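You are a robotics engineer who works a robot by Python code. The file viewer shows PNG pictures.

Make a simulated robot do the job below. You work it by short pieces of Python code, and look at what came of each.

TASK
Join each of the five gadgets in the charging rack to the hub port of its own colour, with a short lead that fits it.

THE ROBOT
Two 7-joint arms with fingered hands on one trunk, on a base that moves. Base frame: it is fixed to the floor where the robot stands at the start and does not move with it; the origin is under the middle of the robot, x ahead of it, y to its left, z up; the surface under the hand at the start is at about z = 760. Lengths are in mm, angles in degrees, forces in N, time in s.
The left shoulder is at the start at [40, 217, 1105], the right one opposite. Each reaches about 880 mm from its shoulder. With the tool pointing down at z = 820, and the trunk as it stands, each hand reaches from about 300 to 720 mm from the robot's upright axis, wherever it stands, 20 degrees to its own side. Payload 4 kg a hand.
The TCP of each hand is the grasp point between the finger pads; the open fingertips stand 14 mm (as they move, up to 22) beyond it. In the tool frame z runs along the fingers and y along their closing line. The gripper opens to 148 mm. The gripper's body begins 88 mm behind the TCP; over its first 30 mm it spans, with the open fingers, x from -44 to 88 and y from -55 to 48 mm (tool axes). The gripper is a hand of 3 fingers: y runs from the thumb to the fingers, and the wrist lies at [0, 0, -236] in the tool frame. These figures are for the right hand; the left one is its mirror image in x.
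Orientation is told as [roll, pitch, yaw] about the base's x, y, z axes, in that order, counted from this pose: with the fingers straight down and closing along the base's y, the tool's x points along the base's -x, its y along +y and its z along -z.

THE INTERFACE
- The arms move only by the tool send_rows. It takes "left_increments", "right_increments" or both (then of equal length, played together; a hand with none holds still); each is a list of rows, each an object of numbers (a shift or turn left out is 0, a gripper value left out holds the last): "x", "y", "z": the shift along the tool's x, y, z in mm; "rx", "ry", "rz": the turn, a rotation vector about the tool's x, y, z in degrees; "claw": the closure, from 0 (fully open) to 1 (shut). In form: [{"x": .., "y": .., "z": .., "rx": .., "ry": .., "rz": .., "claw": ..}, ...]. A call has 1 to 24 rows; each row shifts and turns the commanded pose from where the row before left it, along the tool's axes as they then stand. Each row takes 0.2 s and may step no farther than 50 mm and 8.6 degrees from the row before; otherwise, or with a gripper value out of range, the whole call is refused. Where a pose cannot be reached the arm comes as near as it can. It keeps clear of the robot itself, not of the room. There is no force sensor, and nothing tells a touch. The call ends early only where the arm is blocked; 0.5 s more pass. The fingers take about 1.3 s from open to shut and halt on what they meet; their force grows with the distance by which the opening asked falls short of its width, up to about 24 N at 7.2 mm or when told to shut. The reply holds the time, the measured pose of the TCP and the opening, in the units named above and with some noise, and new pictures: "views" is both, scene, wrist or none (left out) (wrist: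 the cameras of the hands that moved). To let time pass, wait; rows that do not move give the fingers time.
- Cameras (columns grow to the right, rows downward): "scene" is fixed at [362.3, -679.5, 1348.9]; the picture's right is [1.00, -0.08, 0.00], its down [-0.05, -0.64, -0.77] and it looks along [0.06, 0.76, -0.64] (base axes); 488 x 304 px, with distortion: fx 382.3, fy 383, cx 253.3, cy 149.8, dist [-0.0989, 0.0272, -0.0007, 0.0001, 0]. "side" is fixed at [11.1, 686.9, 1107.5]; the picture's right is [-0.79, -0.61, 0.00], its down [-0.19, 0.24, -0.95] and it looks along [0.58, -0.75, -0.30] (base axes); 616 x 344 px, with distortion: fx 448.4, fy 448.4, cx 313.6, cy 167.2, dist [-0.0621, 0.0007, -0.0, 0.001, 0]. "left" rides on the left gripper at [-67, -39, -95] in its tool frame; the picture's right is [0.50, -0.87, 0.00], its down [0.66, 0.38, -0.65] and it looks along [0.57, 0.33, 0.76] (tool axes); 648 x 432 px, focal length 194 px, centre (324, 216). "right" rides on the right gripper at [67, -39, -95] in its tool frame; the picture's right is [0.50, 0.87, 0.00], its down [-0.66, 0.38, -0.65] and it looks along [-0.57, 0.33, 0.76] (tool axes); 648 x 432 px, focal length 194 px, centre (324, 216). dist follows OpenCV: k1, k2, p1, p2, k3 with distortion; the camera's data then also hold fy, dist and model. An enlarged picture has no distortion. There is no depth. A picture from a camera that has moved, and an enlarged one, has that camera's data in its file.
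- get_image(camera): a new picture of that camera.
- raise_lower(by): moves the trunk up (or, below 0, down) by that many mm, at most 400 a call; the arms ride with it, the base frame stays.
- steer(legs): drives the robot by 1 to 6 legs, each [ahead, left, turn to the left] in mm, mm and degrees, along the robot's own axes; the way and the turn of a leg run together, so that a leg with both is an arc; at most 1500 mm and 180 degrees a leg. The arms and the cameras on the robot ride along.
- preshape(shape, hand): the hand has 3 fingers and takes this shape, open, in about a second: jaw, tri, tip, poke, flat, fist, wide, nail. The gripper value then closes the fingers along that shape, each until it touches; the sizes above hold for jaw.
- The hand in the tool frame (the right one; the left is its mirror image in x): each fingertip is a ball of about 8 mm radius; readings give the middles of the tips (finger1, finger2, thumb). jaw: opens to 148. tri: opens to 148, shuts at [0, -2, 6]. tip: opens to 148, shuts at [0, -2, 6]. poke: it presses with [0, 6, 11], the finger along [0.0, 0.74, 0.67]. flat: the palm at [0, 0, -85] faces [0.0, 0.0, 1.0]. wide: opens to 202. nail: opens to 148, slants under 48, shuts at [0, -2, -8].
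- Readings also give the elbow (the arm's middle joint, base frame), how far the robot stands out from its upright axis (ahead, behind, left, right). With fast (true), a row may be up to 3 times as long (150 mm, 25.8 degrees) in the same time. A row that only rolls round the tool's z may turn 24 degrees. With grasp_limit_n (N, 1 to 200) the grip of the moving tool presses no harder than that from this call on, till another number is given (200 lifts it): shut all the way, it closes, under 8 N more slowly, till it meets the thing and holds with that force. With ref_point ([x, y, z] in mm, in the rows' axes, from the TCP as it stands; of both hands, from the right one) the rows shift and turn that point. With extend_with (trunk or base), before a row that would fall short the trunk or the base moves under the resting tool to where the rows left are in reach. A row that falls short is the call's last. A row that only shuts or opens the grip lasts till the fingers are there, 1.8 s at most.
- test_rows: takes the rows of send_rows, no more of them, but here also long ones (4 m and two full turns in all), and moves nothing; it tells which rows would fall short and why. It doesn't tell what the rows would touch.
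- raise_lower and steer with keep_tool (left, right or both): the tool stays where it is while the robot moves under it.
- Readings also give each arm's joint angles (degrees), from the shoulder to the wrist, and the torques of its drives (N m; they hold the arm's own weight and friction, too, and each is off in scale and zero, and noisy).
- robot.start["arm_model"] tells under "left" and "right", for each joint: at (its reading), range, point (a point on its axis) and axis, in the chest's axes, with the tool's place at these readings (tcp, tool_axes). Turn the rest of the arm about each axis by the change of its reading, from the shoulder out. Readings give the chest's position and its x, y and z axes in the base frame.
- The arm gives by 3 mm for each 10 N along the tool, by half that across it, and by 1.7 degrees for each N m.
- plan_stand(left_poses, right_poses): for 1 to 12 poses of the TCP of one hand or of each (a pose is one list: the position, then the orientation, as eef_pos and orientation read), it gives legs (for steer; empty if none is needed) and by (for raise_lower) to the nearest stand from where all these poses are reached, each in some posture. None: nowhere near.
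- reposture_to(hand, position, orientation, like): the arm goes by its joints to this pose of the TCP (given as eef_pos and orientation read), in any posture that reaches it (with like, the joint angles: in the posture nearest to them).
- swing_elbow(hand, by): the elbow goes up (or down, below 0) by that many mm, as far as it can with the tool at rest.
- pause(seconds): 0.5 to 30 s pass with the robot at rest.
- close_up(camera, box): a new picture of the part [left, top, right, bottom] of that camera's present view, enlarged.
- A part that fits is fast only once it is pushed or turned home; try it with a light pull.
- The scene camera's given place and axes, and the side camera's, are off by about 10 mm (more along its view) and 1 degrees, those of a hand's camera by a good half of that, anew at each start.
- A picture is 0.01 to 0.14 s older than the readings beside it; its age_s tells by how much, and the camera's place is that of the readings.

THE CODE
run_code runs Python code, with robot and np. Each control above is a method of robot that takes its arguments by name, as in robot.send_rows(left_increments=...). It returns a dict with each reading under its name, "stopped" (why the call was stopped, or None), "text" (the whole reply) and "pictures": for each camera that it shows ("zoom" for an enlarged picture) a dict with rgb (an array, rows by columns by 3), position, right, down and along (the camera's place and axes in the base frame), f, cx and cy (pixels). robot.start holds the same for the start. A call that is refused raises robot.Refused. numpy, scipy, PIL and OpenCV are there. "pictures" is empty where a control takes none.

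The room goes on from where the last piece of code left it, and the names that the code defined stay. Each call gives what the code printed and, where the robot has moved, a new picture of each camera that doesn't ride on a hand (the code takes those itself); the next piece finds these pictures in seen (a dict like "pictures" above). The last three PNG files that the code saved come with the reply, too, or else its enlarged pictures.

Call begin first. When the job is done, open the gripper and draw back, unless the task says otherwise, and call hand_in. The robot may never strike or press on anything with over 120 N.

Request:
begin()

```text
The code runs in /workdir/runs/start0.
time_s: 0.0
left_eef_pos: [479.8, 364.0, 998.8]
left_orientation: [-0.1, 0.1, 0.0]
left_gripper_width: 147.9
left_shape: jaw
left_fingertips: [[-71.2, 40.7, 6.4], [71.3, 40.2, 6.5], [0.4, -81.2, 6.3]]
left_joint angles: [104.2, 58.1, -86.1, 96.4, -129.2, 132.4, -98.8]
left_joint torques: [11.73, -1.23, 6.87, -0.74, 0.13, 0.2, -0.12]
left_elbow: [253.0, 510.4, 1162.6]
right_eef_pos: [449.1, -46.1, 1056.4]
right_orientation: [0.0, 0.1, -0.3]
right_gripper_width: 148.0
right_shape: jaw
right_fingertips: [[71.3, 40.8, 6.2], [-71.2, 40.9, 5.9], [-0.4, -82.0, 5.6]]
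right_joint angles: [110.6, 19.4, -83.5, 96.4, -113.0, 125.3, 126.2]
right_joint torques: [16.94, 0.7, 5.29, -2.32, -0.13, 0.09, -0.1]
right_elbow: [370.1, -310.2, 1230.9]
trunk travel left (down, up): [-275.0, 231.0]
robot x, y, heading: [0.6, -0.3, 0.0]
stands out: [575.0, 276.0, 581.0, 371.0]
chest position: [4.0, 1.7, 1105.0]
chest axes: [[1.0, 0.0, -0.0045], [0.0, 1.0, -0.0013], [0.0045, 0.0013, 1.0]]
at 0 s; pictures: scene, side
```

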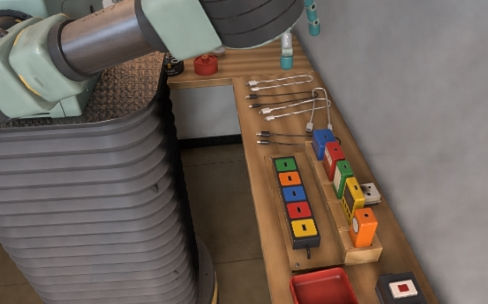

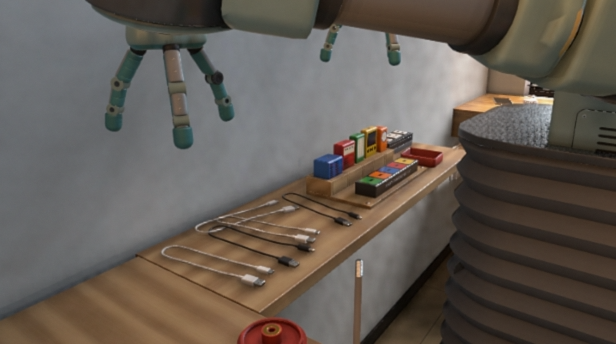

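```python
from PIL import Image
import cv2, os, json
print(robot.start.keys())
print(robot.start['arm_model'])
def save(p,name,scale=1):
    im=Image.fromarray(np.asarray(p['rgb']).astype(np.uint8))
    if scale!=1: im=im.resize((int(im.width*scale),int(im.height*scale)),Image.LANCZOS)
    im.save(name)
r=robot.get_image(camera='left'); print(r['text']); save(r['pictures']['left'],'l.png',2); L0=r['pictures']['left']
r=robot.get_image(camera='right'); save(r['pictures']['right'],'r.png',2); R0=r['pictures']['right']
print({k:v for k,v in R0.items() if k!='rgb'})
r=robot.close_up(camera='scene',box=[230,60,420,280]); save(r['pictures']['zoom'],'z.png'); print(r['text'])
print({k:v for k,v in r['pictures']['zoom'].items() if k!='rgb'})
```

```text
dict_keys(['stopped', 'text', 'time_s', 'left_eef_pos', 'left_orientation', 'left_gripper_width', 'left_shape', 'left_fingertips', 'left_joint angles', 'left_joint torques', 'left_elbow', 'right_eef_pos', 'right_orientation', 'right_gripper_width', 'right_shape', 'right_fingertips', 'right_joint angles', 'right_joint torques', 'right_elbow', 'trunk travel left (down, up)', 'robot x, y, heading', 'stands out', 'chest position', 'chest axes', 'pictures', 'arm_model'])
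{'left': {'at': [104.22, 58.09, -86.1, 96.42, -129.22, 132.38, -98.76], 'range': [[-66.0, 170.0], [-23.0, 147.0], [-147.0, 147.0], [2.0, 144.0], [-164.0, 164.0], [-164.0, 164.0], [-172.0, 172.0]], 'point': [[35.0, 145.0, 1.2], [35.0, 215.1, 1.3], [91.1, 308.1, 15.9], [246.1, 509.2, 58.3], [329.9, 477.8, 86.3], [469.8, 360.8, 135.5], [470.3, 360.9, 80.5]], 'axis': [[0.0, -1.0, -0.0013], [-0.25, -0.0013, 0.9682], [-0.5117, -0.8487, -0.1333], [0.3053, -0.0347, -0.9516], [-0.7408, 0.6192, -0.2603], [-0.1363, 0.855, 0.5004], [-0.008, -0.0016, 1.0]], 'slides': [False, False, False, False, False, False, False], 'tcp': [471.7, 361.2, -100.2], 'tool_axes': [[-1.0, -0.0005, -0.008], [-0.0005, 1.0, 0.0016], [0.008, 0.0016, -1.0]]}, 'right': {'at': [110.65, 19.44, -83.46, 96.37, -112.96, 125.28, 126.17], 'range': [[-66.0, 170.0], [-23.0, 147.0], [-147.0, 147.0], [2.0, 144.0], [-164.0, 164.0], [-164.0, 164.0], [-172.0, 172.0]], 'point': [[35.0, -147.9, 0.8], [35.0, -218.0, 0.7], [131.6, -254.5, 37.5], [364.8, -311.6, 130.2], [407.0, -232.4, 157.6], [438.9, -49.6, 193.0], [439.3, -49.5, 138.0]], 'axis': [[0.0, -1.0, -0.0013], [0.3568, 0.0012, -0.9342], [0.8809, -0.3333, 0.3361], [-0.39, -0.1087, 0.9144], [0.1689, 0.9677, 0.187], [-0.5055, 0.702, -0.5016], [0.007, 0.003, -1.0]], 'slides': [False, False, False, False, False, False, False], 'tcp': [440.6, -48.9, -42.7], 'tool_axes': [[-1.0, 0.0029, -0.007], [0.0029, 1.0, 0.003], [0.007, 0.003, -1.0]]}}
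taken
{'position': array([ 382.5,  -84.9, 1153.5]), 'right': array([-0.4969,  0.8679,  0.0022]), 'down': array([0.6581, 0.3752, 0.6528]), 'along': array([ 0.5657,  0.3257, -0.7576]), 'f': 194.2, 'cx': 324.0, 'cy': 216.0, 'age_s': 0.034}
1.37 times; it has an f, cx and cy of its own
{'position': array([ 362.3, -679.5, 1348.9]), 'right': array([ 0.9966, -0.0821,  0.    ]), 'down': array([-0.0527, -0.6394, -0.767 ]), 'along': array([ 0.063 ,  0.7644, -0.6416]), 'f': 522.0, 'cx': 142.8, 'cy': 125.1, 'age_s': 0.105}
at 0 s; pictures: l.png, r.png, z.png
```

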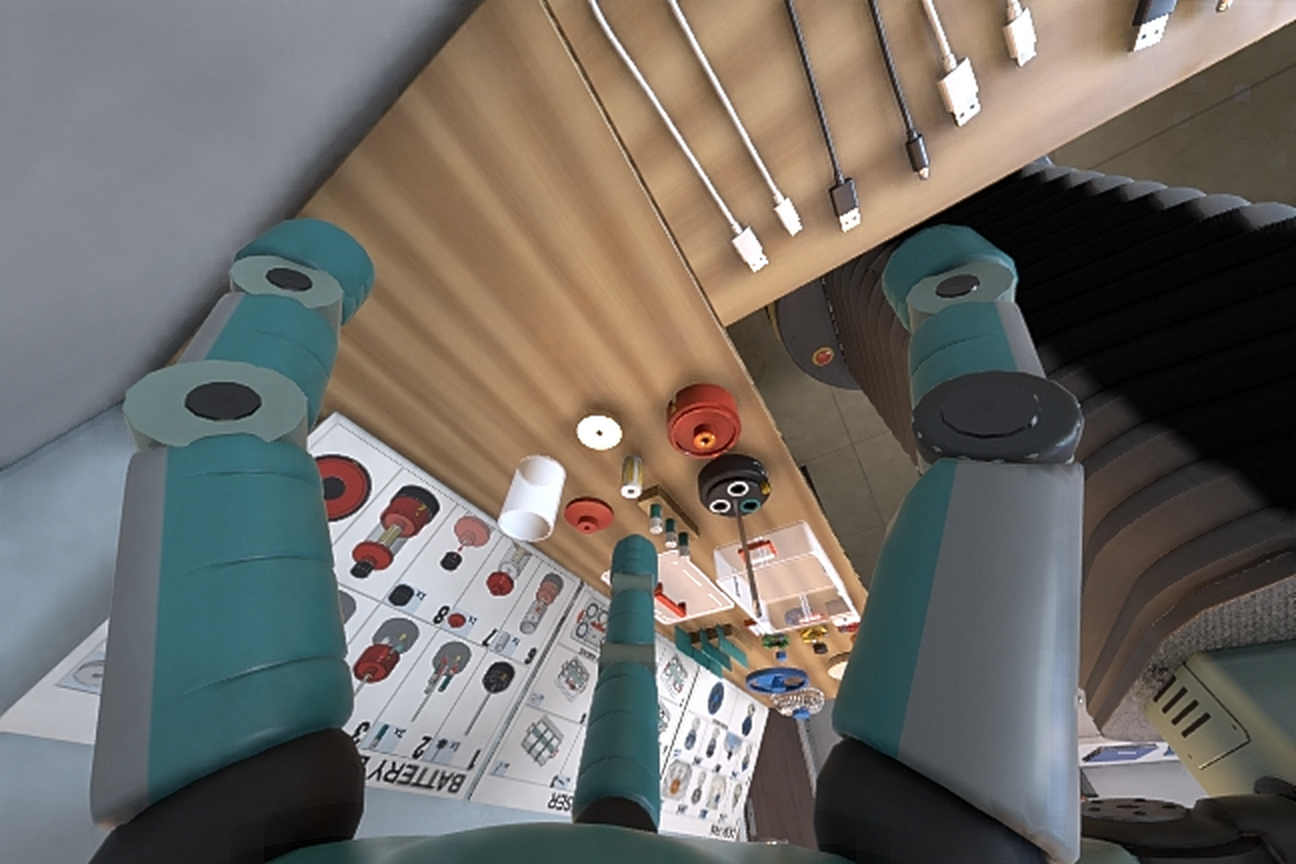

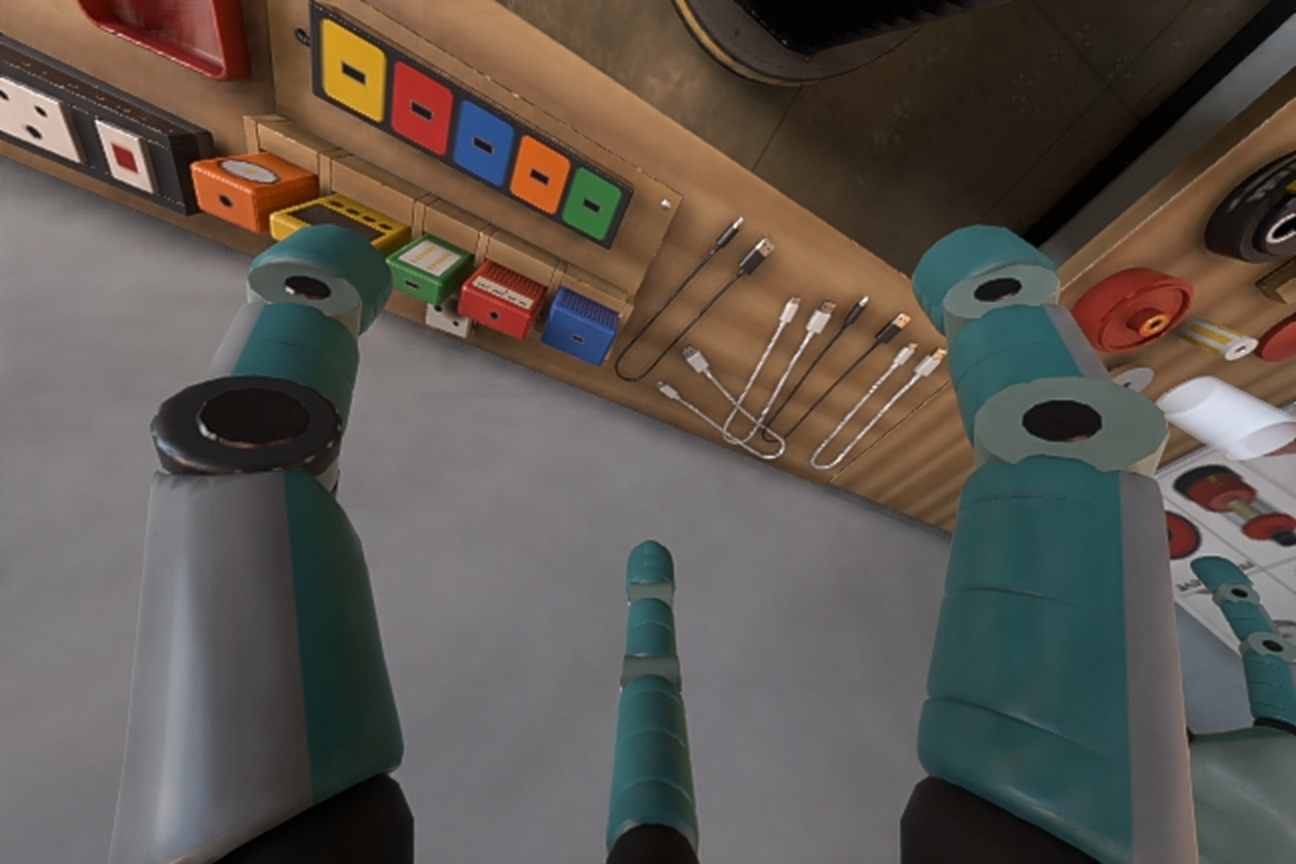

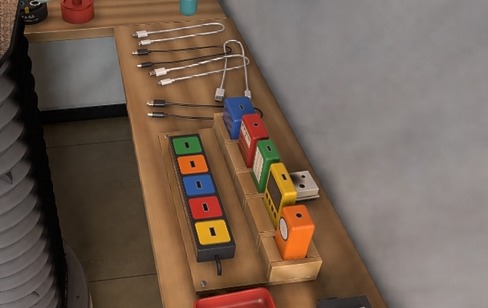

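```python
def zoom(cam,box,name=None,scale=1):
    r=robot.close_up(camera=cam,box=[int(b) for b in box]); p=r['pictures']['zoom']
    if name: save(p,name,scale)
    return p
Z1=zoom('right',[85,0,325,190],'z1.png',2)
Z2=zoom('right',[300,90,490,250],'z2.png',2)
Z3=zoom('scene',[235,65,345,155],'z3.png',2)
print(Z1['rgb'].shape,Z2['rgb'].shape,Z3['rgb'].shape)
```

```text
(432, 648, 3) (432, 648, 3) (308, 488, 3)
at 0 s; pictures: z1.png, z2.png, z3.png
```

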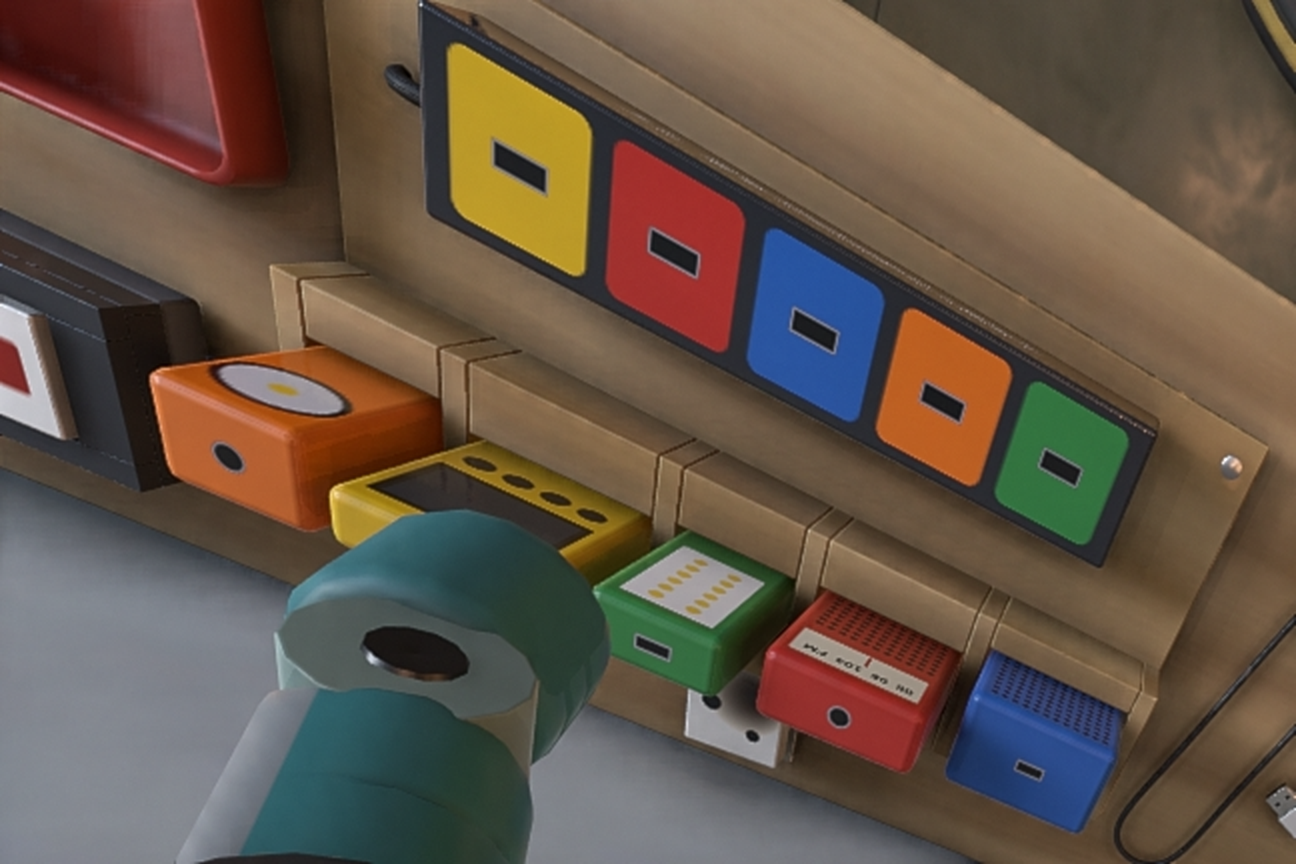

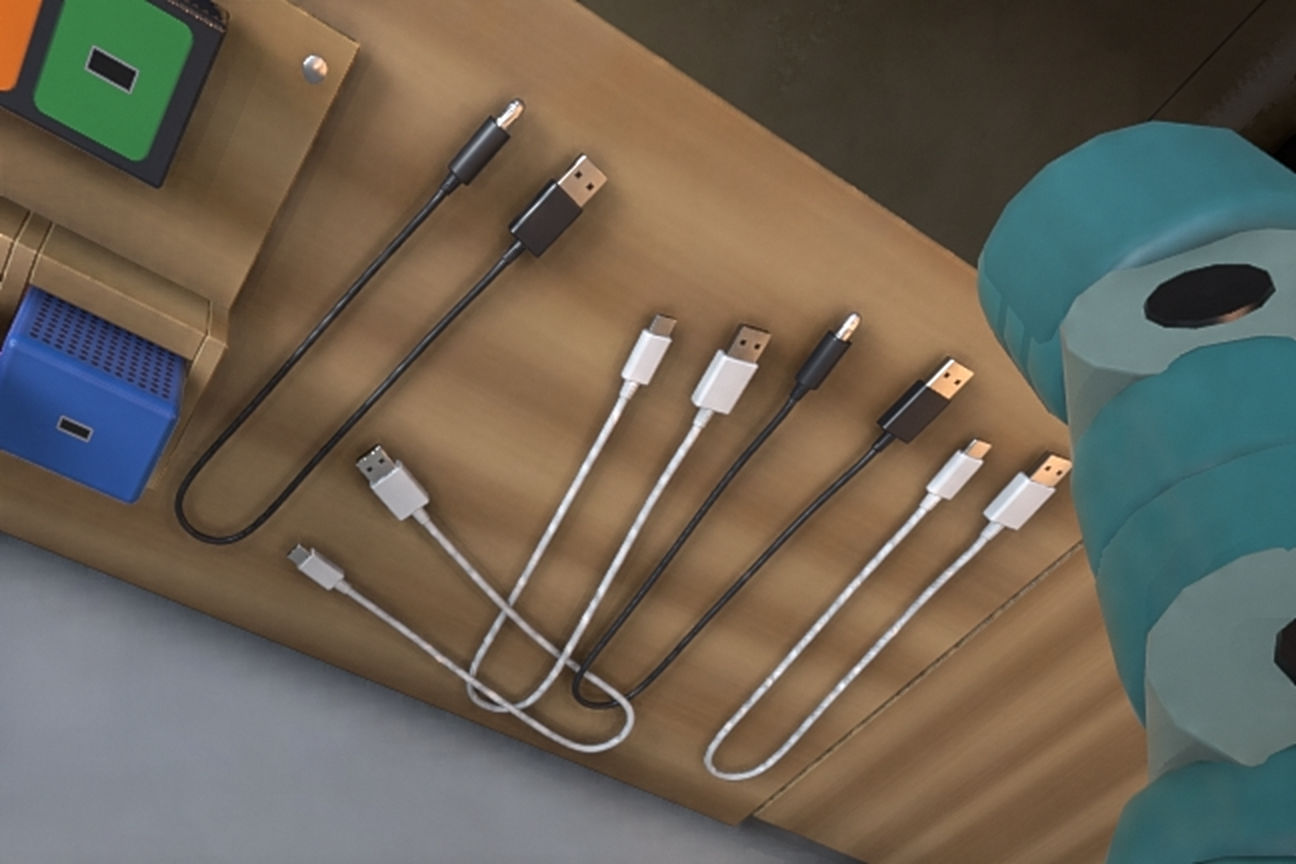

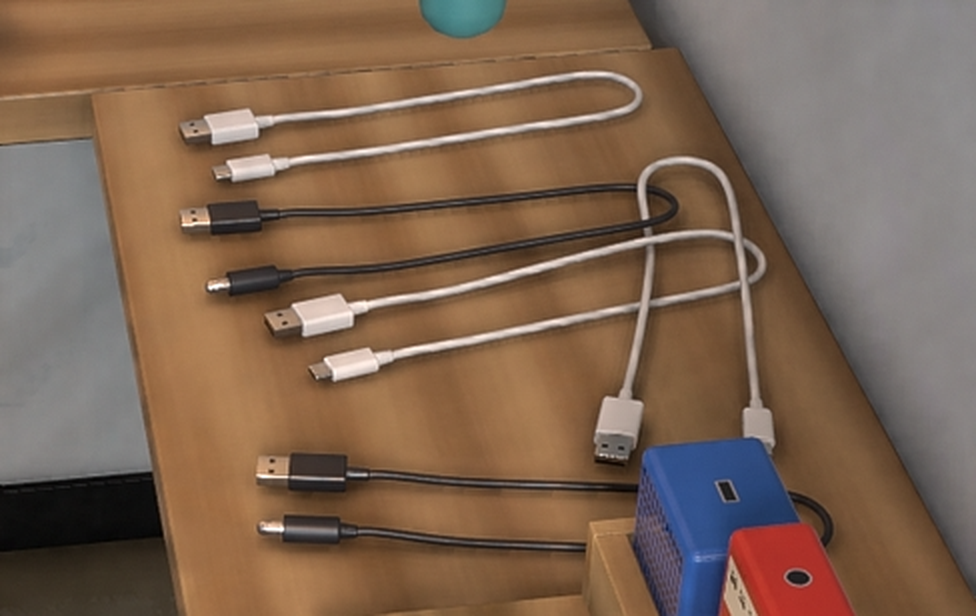

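```python
import time
from scipy.spatial.transform import Rotation as Rot
from scipy.optimize import least_squares
np.set_printoptions(precision=2,suppress=True,linewidth=160)
RD=np.diag([-1.,1,-1])
def o2R(o): return Rot.from_euler('xyz',o,degrees=True).as_matrix()@RD
def R2o(R): return Rot.from_matrix(R@RD).as_euler('xyz',degrees=True)
def ray(p,uv):
    d=np.array(p['along'])+np.array(p['right'])*(uv[0]-p['cx'])/p['f']+np.array(p['down'])*(uv[1]-p['cy'])/p.get('fy',p['f'])
    return np.array(p['position'],float),d/np.linalg.norm(d)
def onz(p,uv,z):
    o,d=ray(p,uv); return o+d*(z-o[2])/d[2]
def proj(p,X):
    v=np.asarray(X,float)-p['position']; z=v@p['along']
    return np.stack([p['cx']+p['f']*(v@p['right'])/z,p['cy']+p['f']*(v@p['down'])/z],-1)
def tri(obs):
    A=np.zeros((3,3));b=np.zeros(3)
    for p,uv in obs:
        o,d=ray(p,uv);M=np.eye(3)-np.outer(d,d);A+=M;b+=M@o
    X=np.linalg.solve(A,b)
    res=[np.linalg.norm(np.cross(X-ray(p,uv)[0],ray(p,uv)[1])) for p,uv in obs]
    return X,np.array(res)
h=lambda u,v:(u/2,v/2)
print('blue sock',tri([(Z1,h(1028,770)),(Z3,h(726,490))]))
print('red sock',tri([(Z1,h(839,717)),(Z3,h(798,577))]))
print('usbA1',tri([(Z2,h(583,178)),(Z3,h(272,466))]))
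print('usbA5',tri([(Z2,h(1051,468)),(Z3,h(195,128))]))
for n,uv in dict(backedge=(740,825),back2=(0,533),front=(580,0),front2=(975,268),A1=(548,217),B1=(480,150),C2=(645,358),A2=(725,383),B3=(823,362),A3=(914,410),C4=(955,475),A4=(1020,502),A5=(400,490),C5=(322,570),loop1=(210,543),loop5=(600,748)).items():
    print(n,onz(Z2,h(*uv),760))
for n,uv in dict(Y=(519,166),R=(674,252),B=(814,331),O=(942,402),G=(1059,467)).items(): print(n,onz(Z1,h(*uv),790))
print(robot.start['pictures'].keys())
```

```text
blue sock (array([558.8 , -57.92, 848.35]), array([8.91, 8.91]))
red sock (array([ 562.22, -123.86,  867.51]), array([9., 9.]))
usbA1 (array([426.55,  56.79, 783.08]), array([9.52, 9.52]))
usbA5 (array([415.41, 278.86, 794.23]), array([8.72, 8.72]))
backedge [637.04 370.13 760.  ]
back2 [659.64 -59.89 760.  ]
front [378.94  29.54 760.  ]
front2 [370.98 212.73 760.  ]
A1 [435.44  63.57 760.  ]
B1 [429.85  28.81 760.  ]
C2 [457.78 130.93 760.  ]
A2 [449.76 165.93 760.  ]
B3 [424.28 192.88 760.  ]
A3 [420.11 241.27 760.  ]
C4 [431.34 281.69 760.  ]
A4 [426.01 317.64 760.  ]
A5 [554.16  81.17 760.  ]
C5 [605.99  74.04 760.  ]
loop1 [618.33  23.07 760.  ]
loop5 [629.79 260.49 760.  ]
Y [ 471.76 -266.21  790.  ]
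R [ 469.68 -222.28  790.  ]
B [ 467.98 -178.61  790.  ]
O [ 465.93 -135.03  790.  ]
G [463.92 -91.64 790.  ]
dict_keys(['scene', 'right', 'left', 'side'])
at 0 s; pictures: none, as the robot has not moved
```

```python
S={'r':robot.start}
def upd(r):
    if 'right_eef_pos' in r: S['r']=r
    if r.get('stopped'): print('STOPPED:',r['stopped'])
    return r
def pose(hand,r=None):
    r=r or S['r']; return np.array(r[hand+'_eef_pos'],float),o2R(r[hand+'_orientation'])
def mkrows(p0,R0,p1,R1,step=30,astep=6,claw=None,nmin=1):
    rv=Rot.from_matrix(R0.T@R1).as_rotvec(degrees=True)
    n=int(max(nmin,np.ceil(np.linalg.norm(p1-p0)/step),np.ceil(np.linalg.norm(rv)/astep)))
    rows=[];R=R0.copy();dR=Rot.from_rotvec(rv/n,degrees=True).as_matrix()
    for i in range(n):
        t=R.T@((p1-p0)/n)
        row=dict(x=float(t[0]),y=float(t[1]),z=float(t[2]),rx=float(rv[0]/n),ry=float(rv[1]/n),rz=float(rv[2]/n))
        if claw is not None: row['claw']=float(claw)
        rows.append(row);R=R@dR
    return rows
def send(hand,rows,**kw):
    r=None
    for i in range(0,len(rows),24):
        r=upd(robot.send_rows(**{hand+'_increments':rows[i:i+24]},**kw))
        if r.get('stopped'): break
    return r
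def goto(hand,p,R=None,step=30,astep=6,claw=None,**kw):
    p0,R0=pose(hand)
    if R is None: R=R0
    R=np.asarray(R,float)
    if R.shape==(3,): R=o2R(R)
    return send(hand,mkrows(p0,R0,np.asarray(p,float),R,step,astep,claw),**kw)
def rel(hand,d,step=30,claw=None,**kw):
    p0,R0=pose(hand); return send(hand,mkrows(p0,R0,p0+np.asarray(d,float),R0,step,6,claw),**kw)
def st(hand):
    r=S['r']; print(hand,'t',r['time_s'],'pos',r[hand+'_eef_pos'],'ori',r[hand+'_orientation'],'w',r[hand+'_gripper_width'],'tips',r[hand+'_fingertips'],'\n   q',r[hand+'_joint angles'],'tau',r[hand+'_joint torques'],'elb',r[hand+'_elbow'])
def pic(cam,name=None,scale=2):
    p=robot.get_image(camera=cam)['pictures'][cam]
    if name: save(p,name,scale)
    return p
for shp in ['tip','nail']:
    r=upd(robot.preshape(shape=shp,hand='right')); print(r['text'] if shp=='tip' else '')
    for c in [0.5,0.7,0.8,0.85,0.9,0.95,1.0]:
        send('right',[{'claw':c}]); rr=S['r']; print(shp,c,rr['right_gripper_width'],rr['right_fingertips'],rr['right_eef_pos'],rr['right_orientation'])
        if c==0.85: pic('right',shp+'85.png')
pic('right','nail100.png')
```

```text
time_s: 0.9
left_eef_pos: [480.0, 364.2, 999.2]
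left_orientation: [-0.1, 0.1, 0.0]
left_gripper_width: 147.9
left_shape: jaw
left_fingertips: [[-71.2, 40.7, 6.4], [71.3, 40.2, 6.5], [0.4, -81.2, 6.3]]
left_joint angles: [104.3, 58.1, -86.1, 96.3, -129.2, 132.4, -98.9]
left_joint torques: [11.56, -2.35, 7.08, -1.13, 0.16, 0.17, -0.12]
left_elbow: [253.0, 510.4, 1162.6]
right_eef_pos: [449.3, -46.0, 1056.2]
right_orientation: [0.0, 0.2, -0.3]
right_gripper_width: 148.0
right_shape: tip
right_fingertips: [[71.3, 40.8, 6.2], [-71.2, 40.9, 5.9], [-0.4, -82.0, 5.6]]
right_joint angles: [110.7, 19.4, -83.5, 96.2, -113.0, 125.3, 126.1]
right_joint torques: [17.18, 0.88, 5.62, -2.43, -0.11, 0.04, -0.12]
right_elbow: [370.1, -310.2, 1230.9]
trunk travel left (down, up): [-275.0, 231.0]
robot x, y, heading: [0.6, -0.3, 0.0]
stands out: [576.0, 276.0, 581.0, 370.0]
chest position: [4.0, 1.7, 1105.0]
chest axes: [[1.0, 0.0, -0.0045], [0.0, 1.0, -0.0013], [0.0045, 0.0013, 1.0]]
tip 0.5 73.3 [[39.3, 23.1, 5.3], [-39.1, 23.8, 6.3], [0.8, -45.1, 5.8]] [448.4, -47.6, 1058.7] [0.0, 0.2, -0.3]
tip 0.7 44.1 [[24.8, 14.5, 5.1], [-24.6, 14.0, 4.9], [-0.3, -30.0, 5.6]] [448.3, -47.8, 1059.0] [0.0, 0.2, -0.3]
tip 0.8 29.0 [[19.7, 10.8, 5.1], [-18.8, 10.5, 5.0], [0.1, -22.3, 6.4]] [448.2, -47.7, 1059.0] [0.0, 0.2, -0.3]
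tip 0.85 20.5 [[15.1, 10.0, 6.3], [-15.4, 8.7, 6.9], [-0.3, -18.3, 6.0]] [448.2, -47.8, 1059.0] [0.0, 0.2, -0.3]
tip 0.9 12.8 [[11.7, 7.0, 6.3], [-11.8, 7.2, 5.3], [0.1, -15.1, 5.5]] [448.2, -47.8, 1059.0] [0.0, 0.2, -0.3]
tip 0.95 8.5 [[9.5, 5.0, 5.0], [-8.7, 4.3, 4.4], [-0.1, -11.6, 4.9]] [448.2, -47.8, 1059.0] [0.0, 0.2, -0.3]
tip 1.0 0.1 [[4.6, 2.8, 4.9], [-5.2, 2.4, 3.9], [0.2, -6.4, 5.4]] [448.2, -47.8, 1059.0] [0.0, 0.2, -0.3]

nail 0.5 73.5 [[37.4, 23.6, 5.8], [-37.9, 22.6, 6.5], [-0.1, -44.9, 6.5]] [448.2, -47.8, 1059.0] [0.0, 0.2, -0.3]
nail 0.7 46.9 [[25.7, 14.4, -8.8], [-25.9, 15.0, -8.3], [0.1, -31.7, -7.6]] [448.2, -47.8, 1059.0] [0.0, 0.2, -0.3]
nail 0.8 28.5 [[18.5, 11.1, -8.2], [-18.6, 11.5, -8.6], [-1.1, -23.7, -8.0]] [448.2, -47.8, 1059.0] [0.0, 0.2, -0.3]
nail 0.85 21.2 [[15.6, 8.9, -7.7], [-16.3, 8.9, -8.2], [-0.5, -19.2, -8.1]] [448.2, -47.8, 1059.0] [0.0, 0.2, -0.3]
nail 0.9 13.4 [[12.9, 7.1, -7.9], [-12.8, 7.0, -7.8], [0.0, -15.3, -8.3]] [448.2, -47.8, 1059.0] [0.0, 0.2, -0.3]
nail 0.95 8.2 [[9.0, 6.5, -8.8], [-8.5, 6.5, -9.0], [0.2, -11.8, -8.3]] [448.2, -47.8, 1059.0] [0.0, 0.2, -0.3]
nail 1.0 0.0 [[4.5, 2.3, -8.5], [-5.4, 4.0, -9.9], [-0.2, -6.1, -8.8]] [448.2, -47.8, 1059.0] [0.0, 0.2, -0.3]
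at 20 s; pictures: scene, side, tip85.png, nail85.png, nail100.png
```

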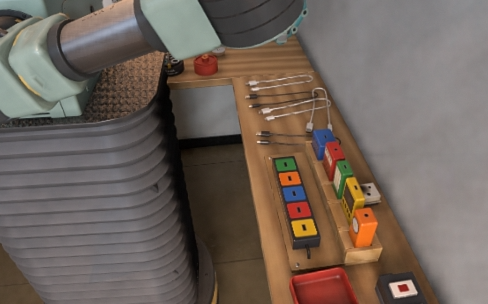

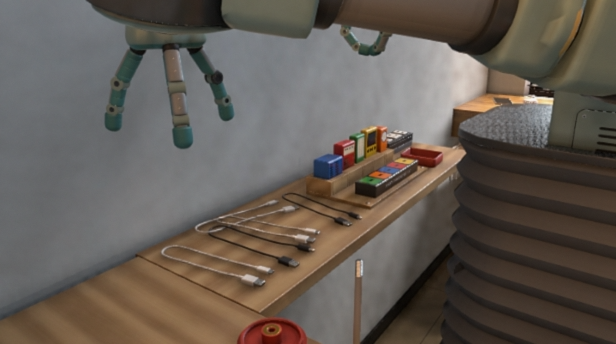

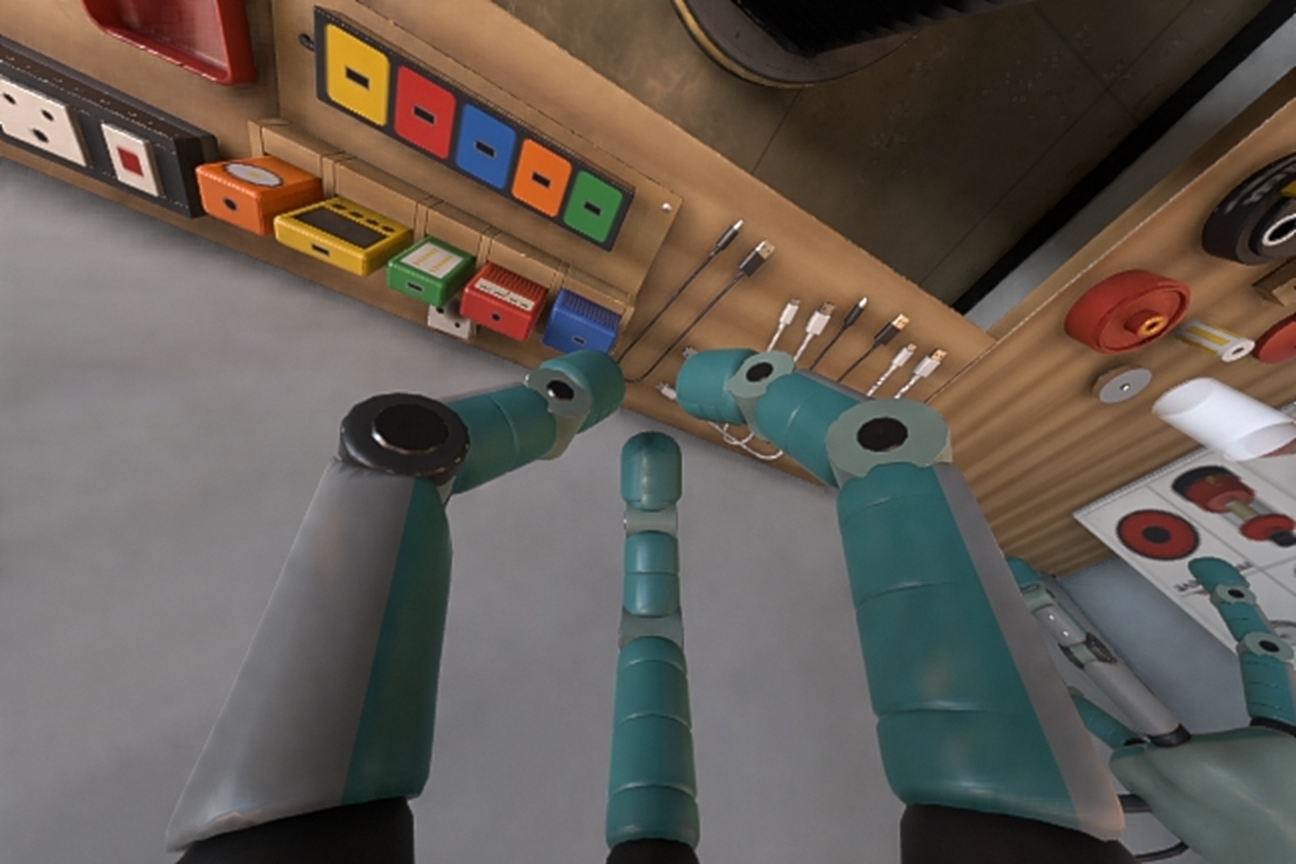

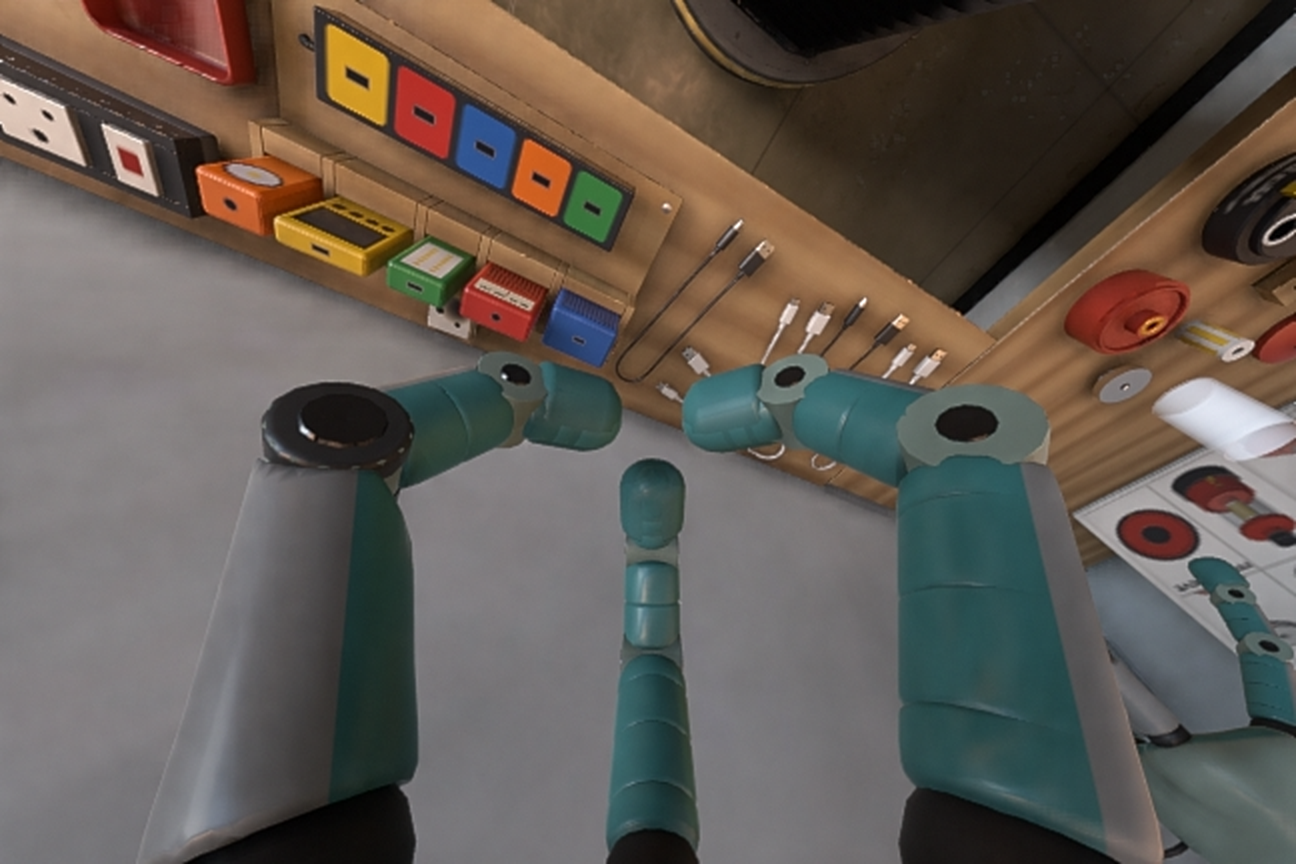

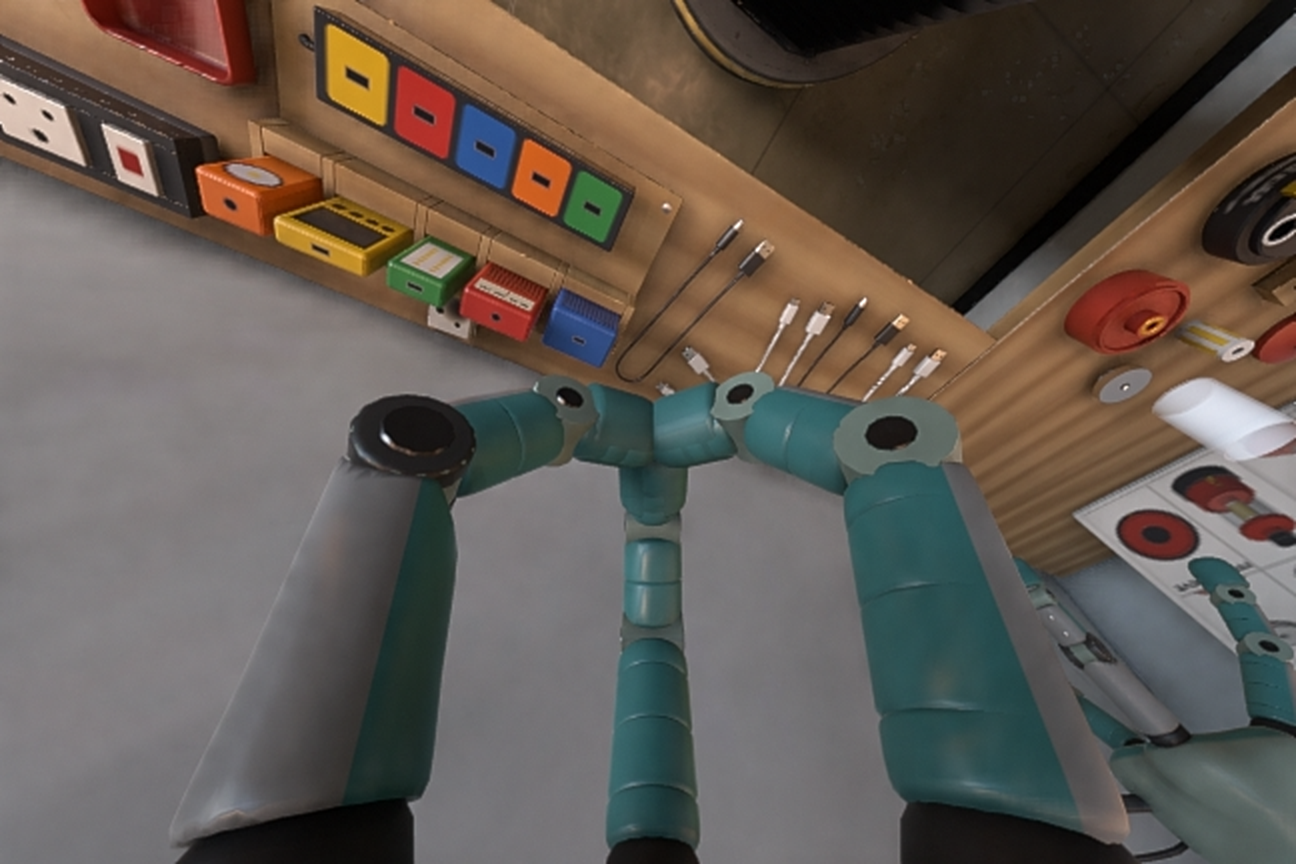

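```python
upd(robot.preshape(shape='jaw',hand='right'))
send('right',[{'claw':0.87}]); st('right'); pic('right','jaw87.png')
send('right',[{'claw':0.0}])
goto('right',[470,-180,960],[0,0,0]); st('right')
P=pic('right','r.png')
```

```text
right t 23.6 pos [448.2, -47.8, 1059.0] ori [0.0, 0.2, -0.3] w 19.8 tips [[14.4, 9.0, 4.5], [-14.9, 9.3, 6.1], [-0.1, -18.1, 6.5]] 
   q [110.8, 19.6, -83.4, 96.6, -112.8, 125.5, 126.1] tau [17.03, 0.9, 5.81, -2.72, -0.14, 0.08, -0.14] elb [371.7, -308.2, 1234.0]
right t 27.5 pos [473.0, -179.7, 957.8] ori [-0.1, -0.2, 0.3] w 148.1 tips [[70.6, 41.1, 5.7], [-70.7, 40.5, 6.6], [0.3, -83.0, 5.5]] 
   q [101.6, 39.3, -89.2, 106.7, -118.5, 116.7, 118.5] tau [16.17, -0.72, 6.48, -1.48, -0.05, 0.2, -0.11] elb [335.2, -425.5, 1165.7]
at 27 s; pictures: scene, side, jaw87.png, r.png
```

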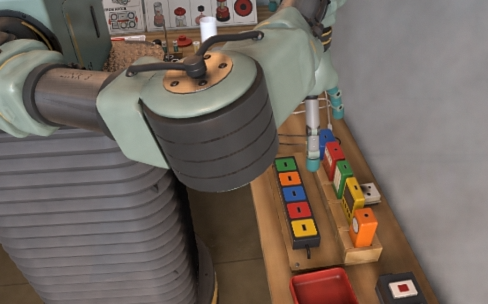

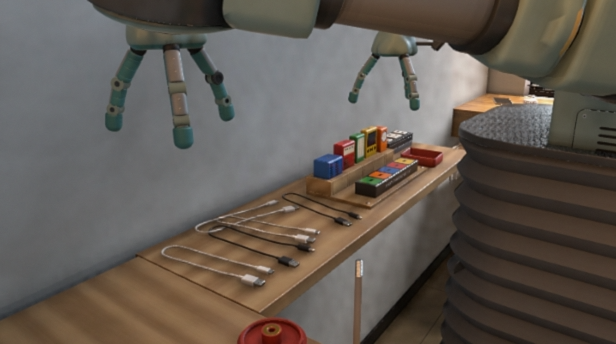

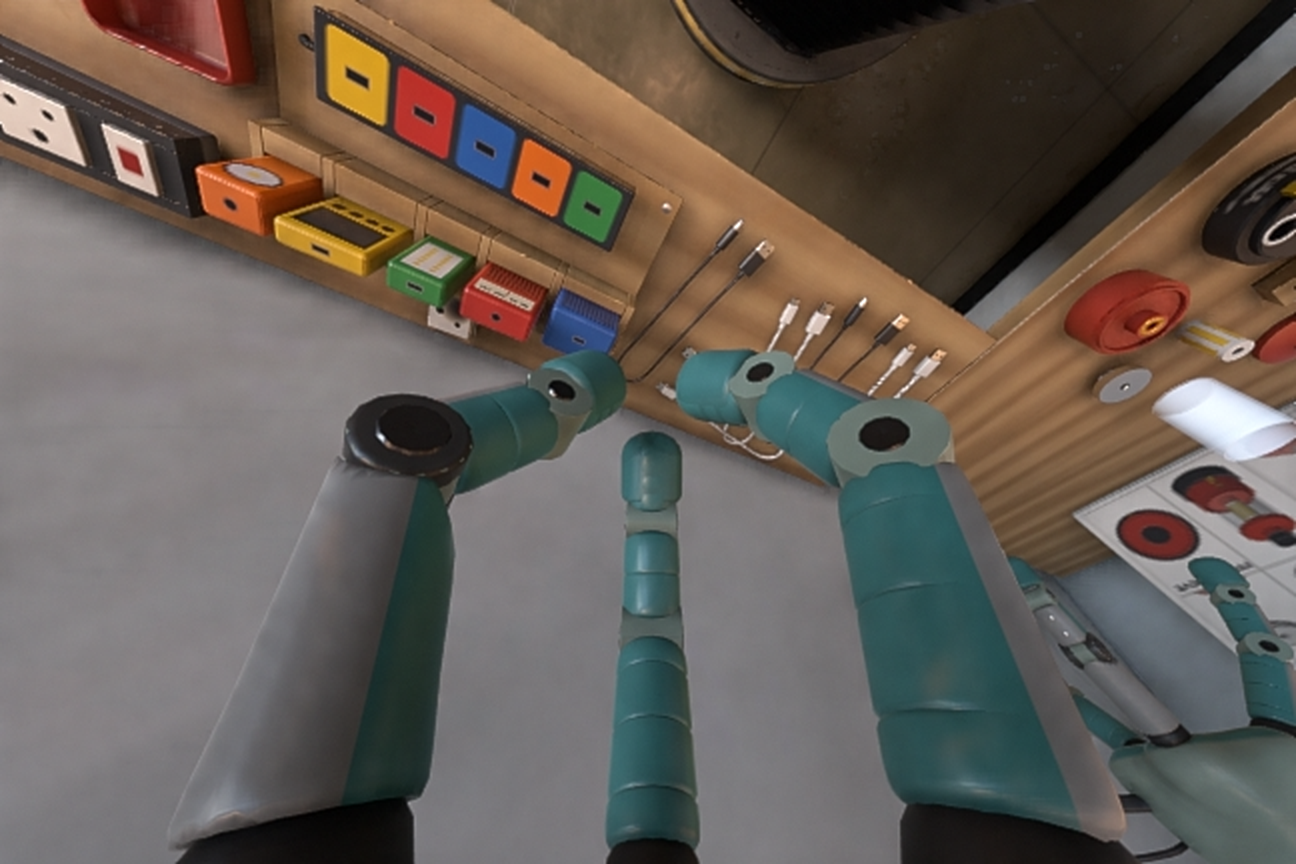

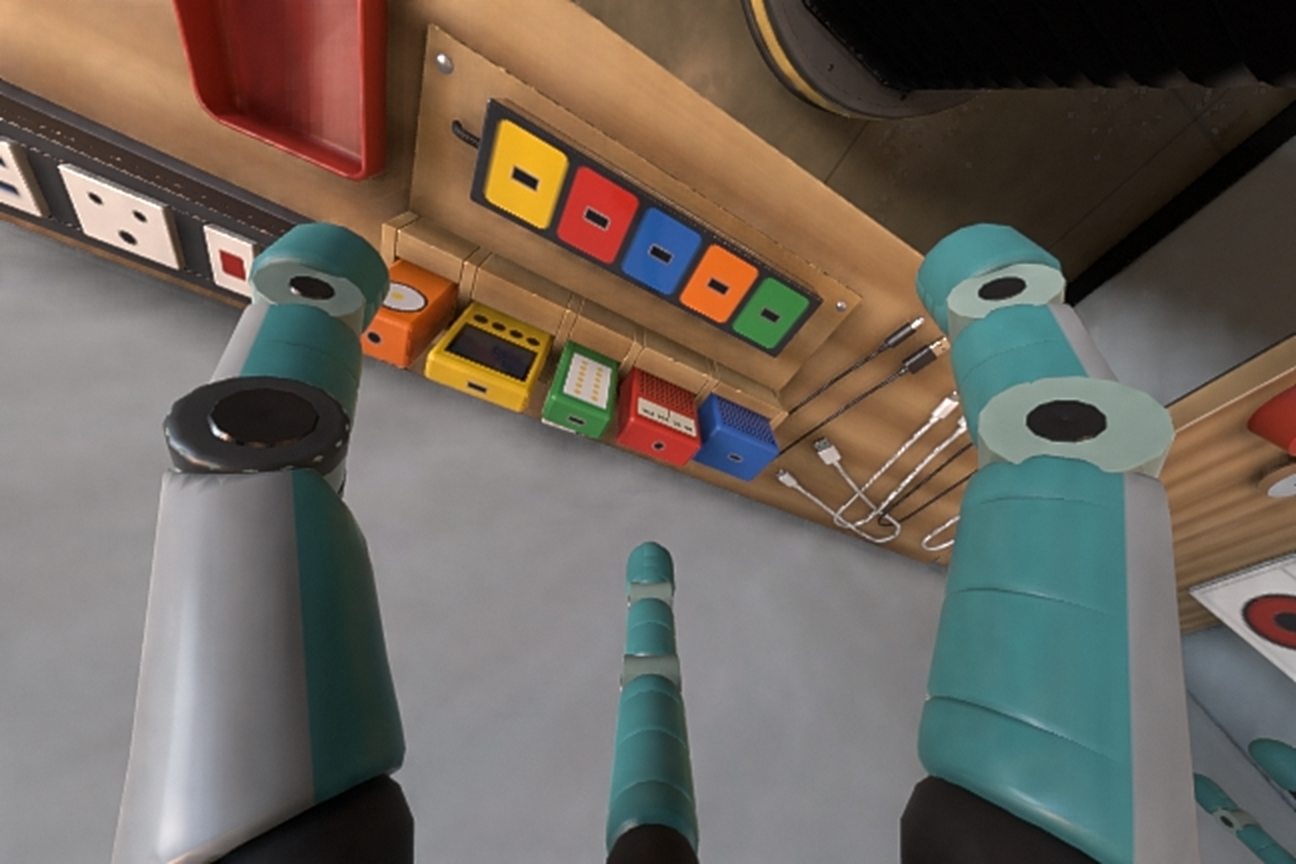

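```python
Pold=R0
c0=dict(hY=(353,72),hR=(420,110),hB=(482,145),hO=(539,177),hG=(591,206),gO=(225,200),gG=(412,284),gR=(494,315),gB=(577,339))
c1=dict(hY=(525,178),hR=(595,217),hB=(660,253),hO=(718,286),hG=(769,315),gO=(374,338),gG=(576,419),gR=(658,446),gB=(734,457))
SK={}
for k in c0:
    X,res=tri([(Pold,h(*c0[k])),(P,h(*c1[k]))]); SK[k]=X; print(k,X,res)
SK['gY']=onz(P,h(477,387),SK['gO'][2]); print(SK['gY'])
def zoomat(cam,p,X,w=108):
    # p: a present full picture of that camera
    u,v=proj(p,X); H,W=p['rgb'].shape[:2]; hh=w*H/W
    if not(0<u<W and 0<v<H): return None
    l=np.clip(u-w/2,0,W-w);t=np.clip(v-hh/2,0,H-hh)
    return zoom(cam,[round(l),round(t),round(l+w),round(t+hh)])
def rectify(p,C,ex,ey,sx,sy,res=0.1):
    # patch in plane through C with axes ex (right), ey (down)
    nx,ny=int(sx/res),int(sy/res)
    a=(np.arange(nx)-nx/2+0.5)*res;b=(np.arange(ny)-ny/2+0.5)*res
    X=np.asarray(C,float)+a[None,:,None]*np.asarray(ex,float)+b[:,None,None]*np.asarray(ey,float)
    uv=proj(p,X).astype(np.float32)-0.5
    return cv2.remap(np.asarray(p['rgb']),uv[...,0],uv[...,1],cv2.INTER_CUBIC,borderValue=(255,255,255))
EX=np.array([0,-1.,0]);EY=np.array([-1.,0,0])   # top view as the robot sees it: right=-y, down=-x
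def findsock(p,C,sz=36,res=0.1):
    im=rectify(p,C,EX,EY,sz,sz,res)
    mx=im.max(2).astype(np.uint8); mx=cv2.GaussianBlur(mx,(0,0),1.5)
    m=(mx<75).astype(np.uint8)
    n,lab,stt,cen=cv2.connectedComponentsWithStats(m)
    best=None
    for i in range(1,n):
        x,y,w,hh,a=stt[i]
        if a*res*res<8 or a*res*res>130 or x==0 or y==0 or x+w==im.shape[1] or y+hh==im.shape[0]: continue
        pts=np.argwhere(lab==i)[:,::-1].astype(np.float32); rc=cv2.minAreaRect(pts)
        if a/(rc[1][0]*rc[1][1]+1)<0.7: continue
        d=np.linalg.norm(cen[i]-im.shape[0]/2)
        if best is None or d<best[0]: best=(d,cen[i],rc)
    if best is None: return None,im,None
    c=(best[1]+0.5-im.shape[0]/2)*res
    return C+c[0]*EX+c[1]*EY,im,(best[2][1][0]*res,best[2][1][1]*res,best[2][2])
OBS={'right':[],'left':[]}
def survey(hand,show=None):
    p=pic(hand); ims=[];o={}
    for k in sorted(SK):
        z=zoomat(hand,p,SK[k])
        if z is None: ims.append(np.zeros((360,360,3),np.uint8)); continue
        X,im,rc=findsock(z,SK[k])
        if X is not None:
            o[k]=proj(p,X); c=(np.array([(X-SK[k])@EX,(X-SK[k])@EY])/0.1+180).astype(int); cv2.circle(im,tuple(map(int,c)),3,(255,255,255),-1)
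            cv2.putText(im,'%s %.1f %.1f %.1f'%(k,*rc),(5,20),0,0.6,(255,255,255),2)
        ims.append(im)
    OBS[hand].append((p,o,pose(hand)))
    if show: Image.fromarray(np.vstack([np.hstack(ims[:5]),np.hstack(ims[5:])])).save(show)
    return o
t=time.time(); o=survey('right','s.png'); print(o,time.time()-t)
```

```text
hY [ 467.83 -258.6   805.76] [0.41 0.41]
hR [ 466.63 -218.17  803.4 ] [0.16 0.16]
hB [ 464.63 -175.81  803.65] [0.13 0.13]
hO [ 462.87 -133.31  803.58] [0.14 0.14]
hG [461.41 -91.07 802.03] [0.07 0.07]
gO [ 557.8  -292.1   871.05] [0.02 0.02]
gG [ 555.29 -181.47  870.73] [0.28 0.28]
gR [ 552.85 -124.58  865.51] [0.13 0.13]
gB [550.76 -58.74 844.42] [0.37 0.37]
[ 561.5  -238.84  871.05]
{'gB': array([367.63, 228.84]), 'gG': array([288.32, 210.37]), 'gO': array([187.11, 168.92]), 'gR': array([329.4, 223. ]), 'gY': array([238.6 , 193.81]), 'hB': array([330.39, 127.28]), 'hG': array([385.06, 157.84]), 'hO': array([359.12, 143.35]), 'hR': array([298.46, 109.43]), 'hY': array([262.69,  89.45])} 10.492467403411865
at 27 s; pictures: s.png
```

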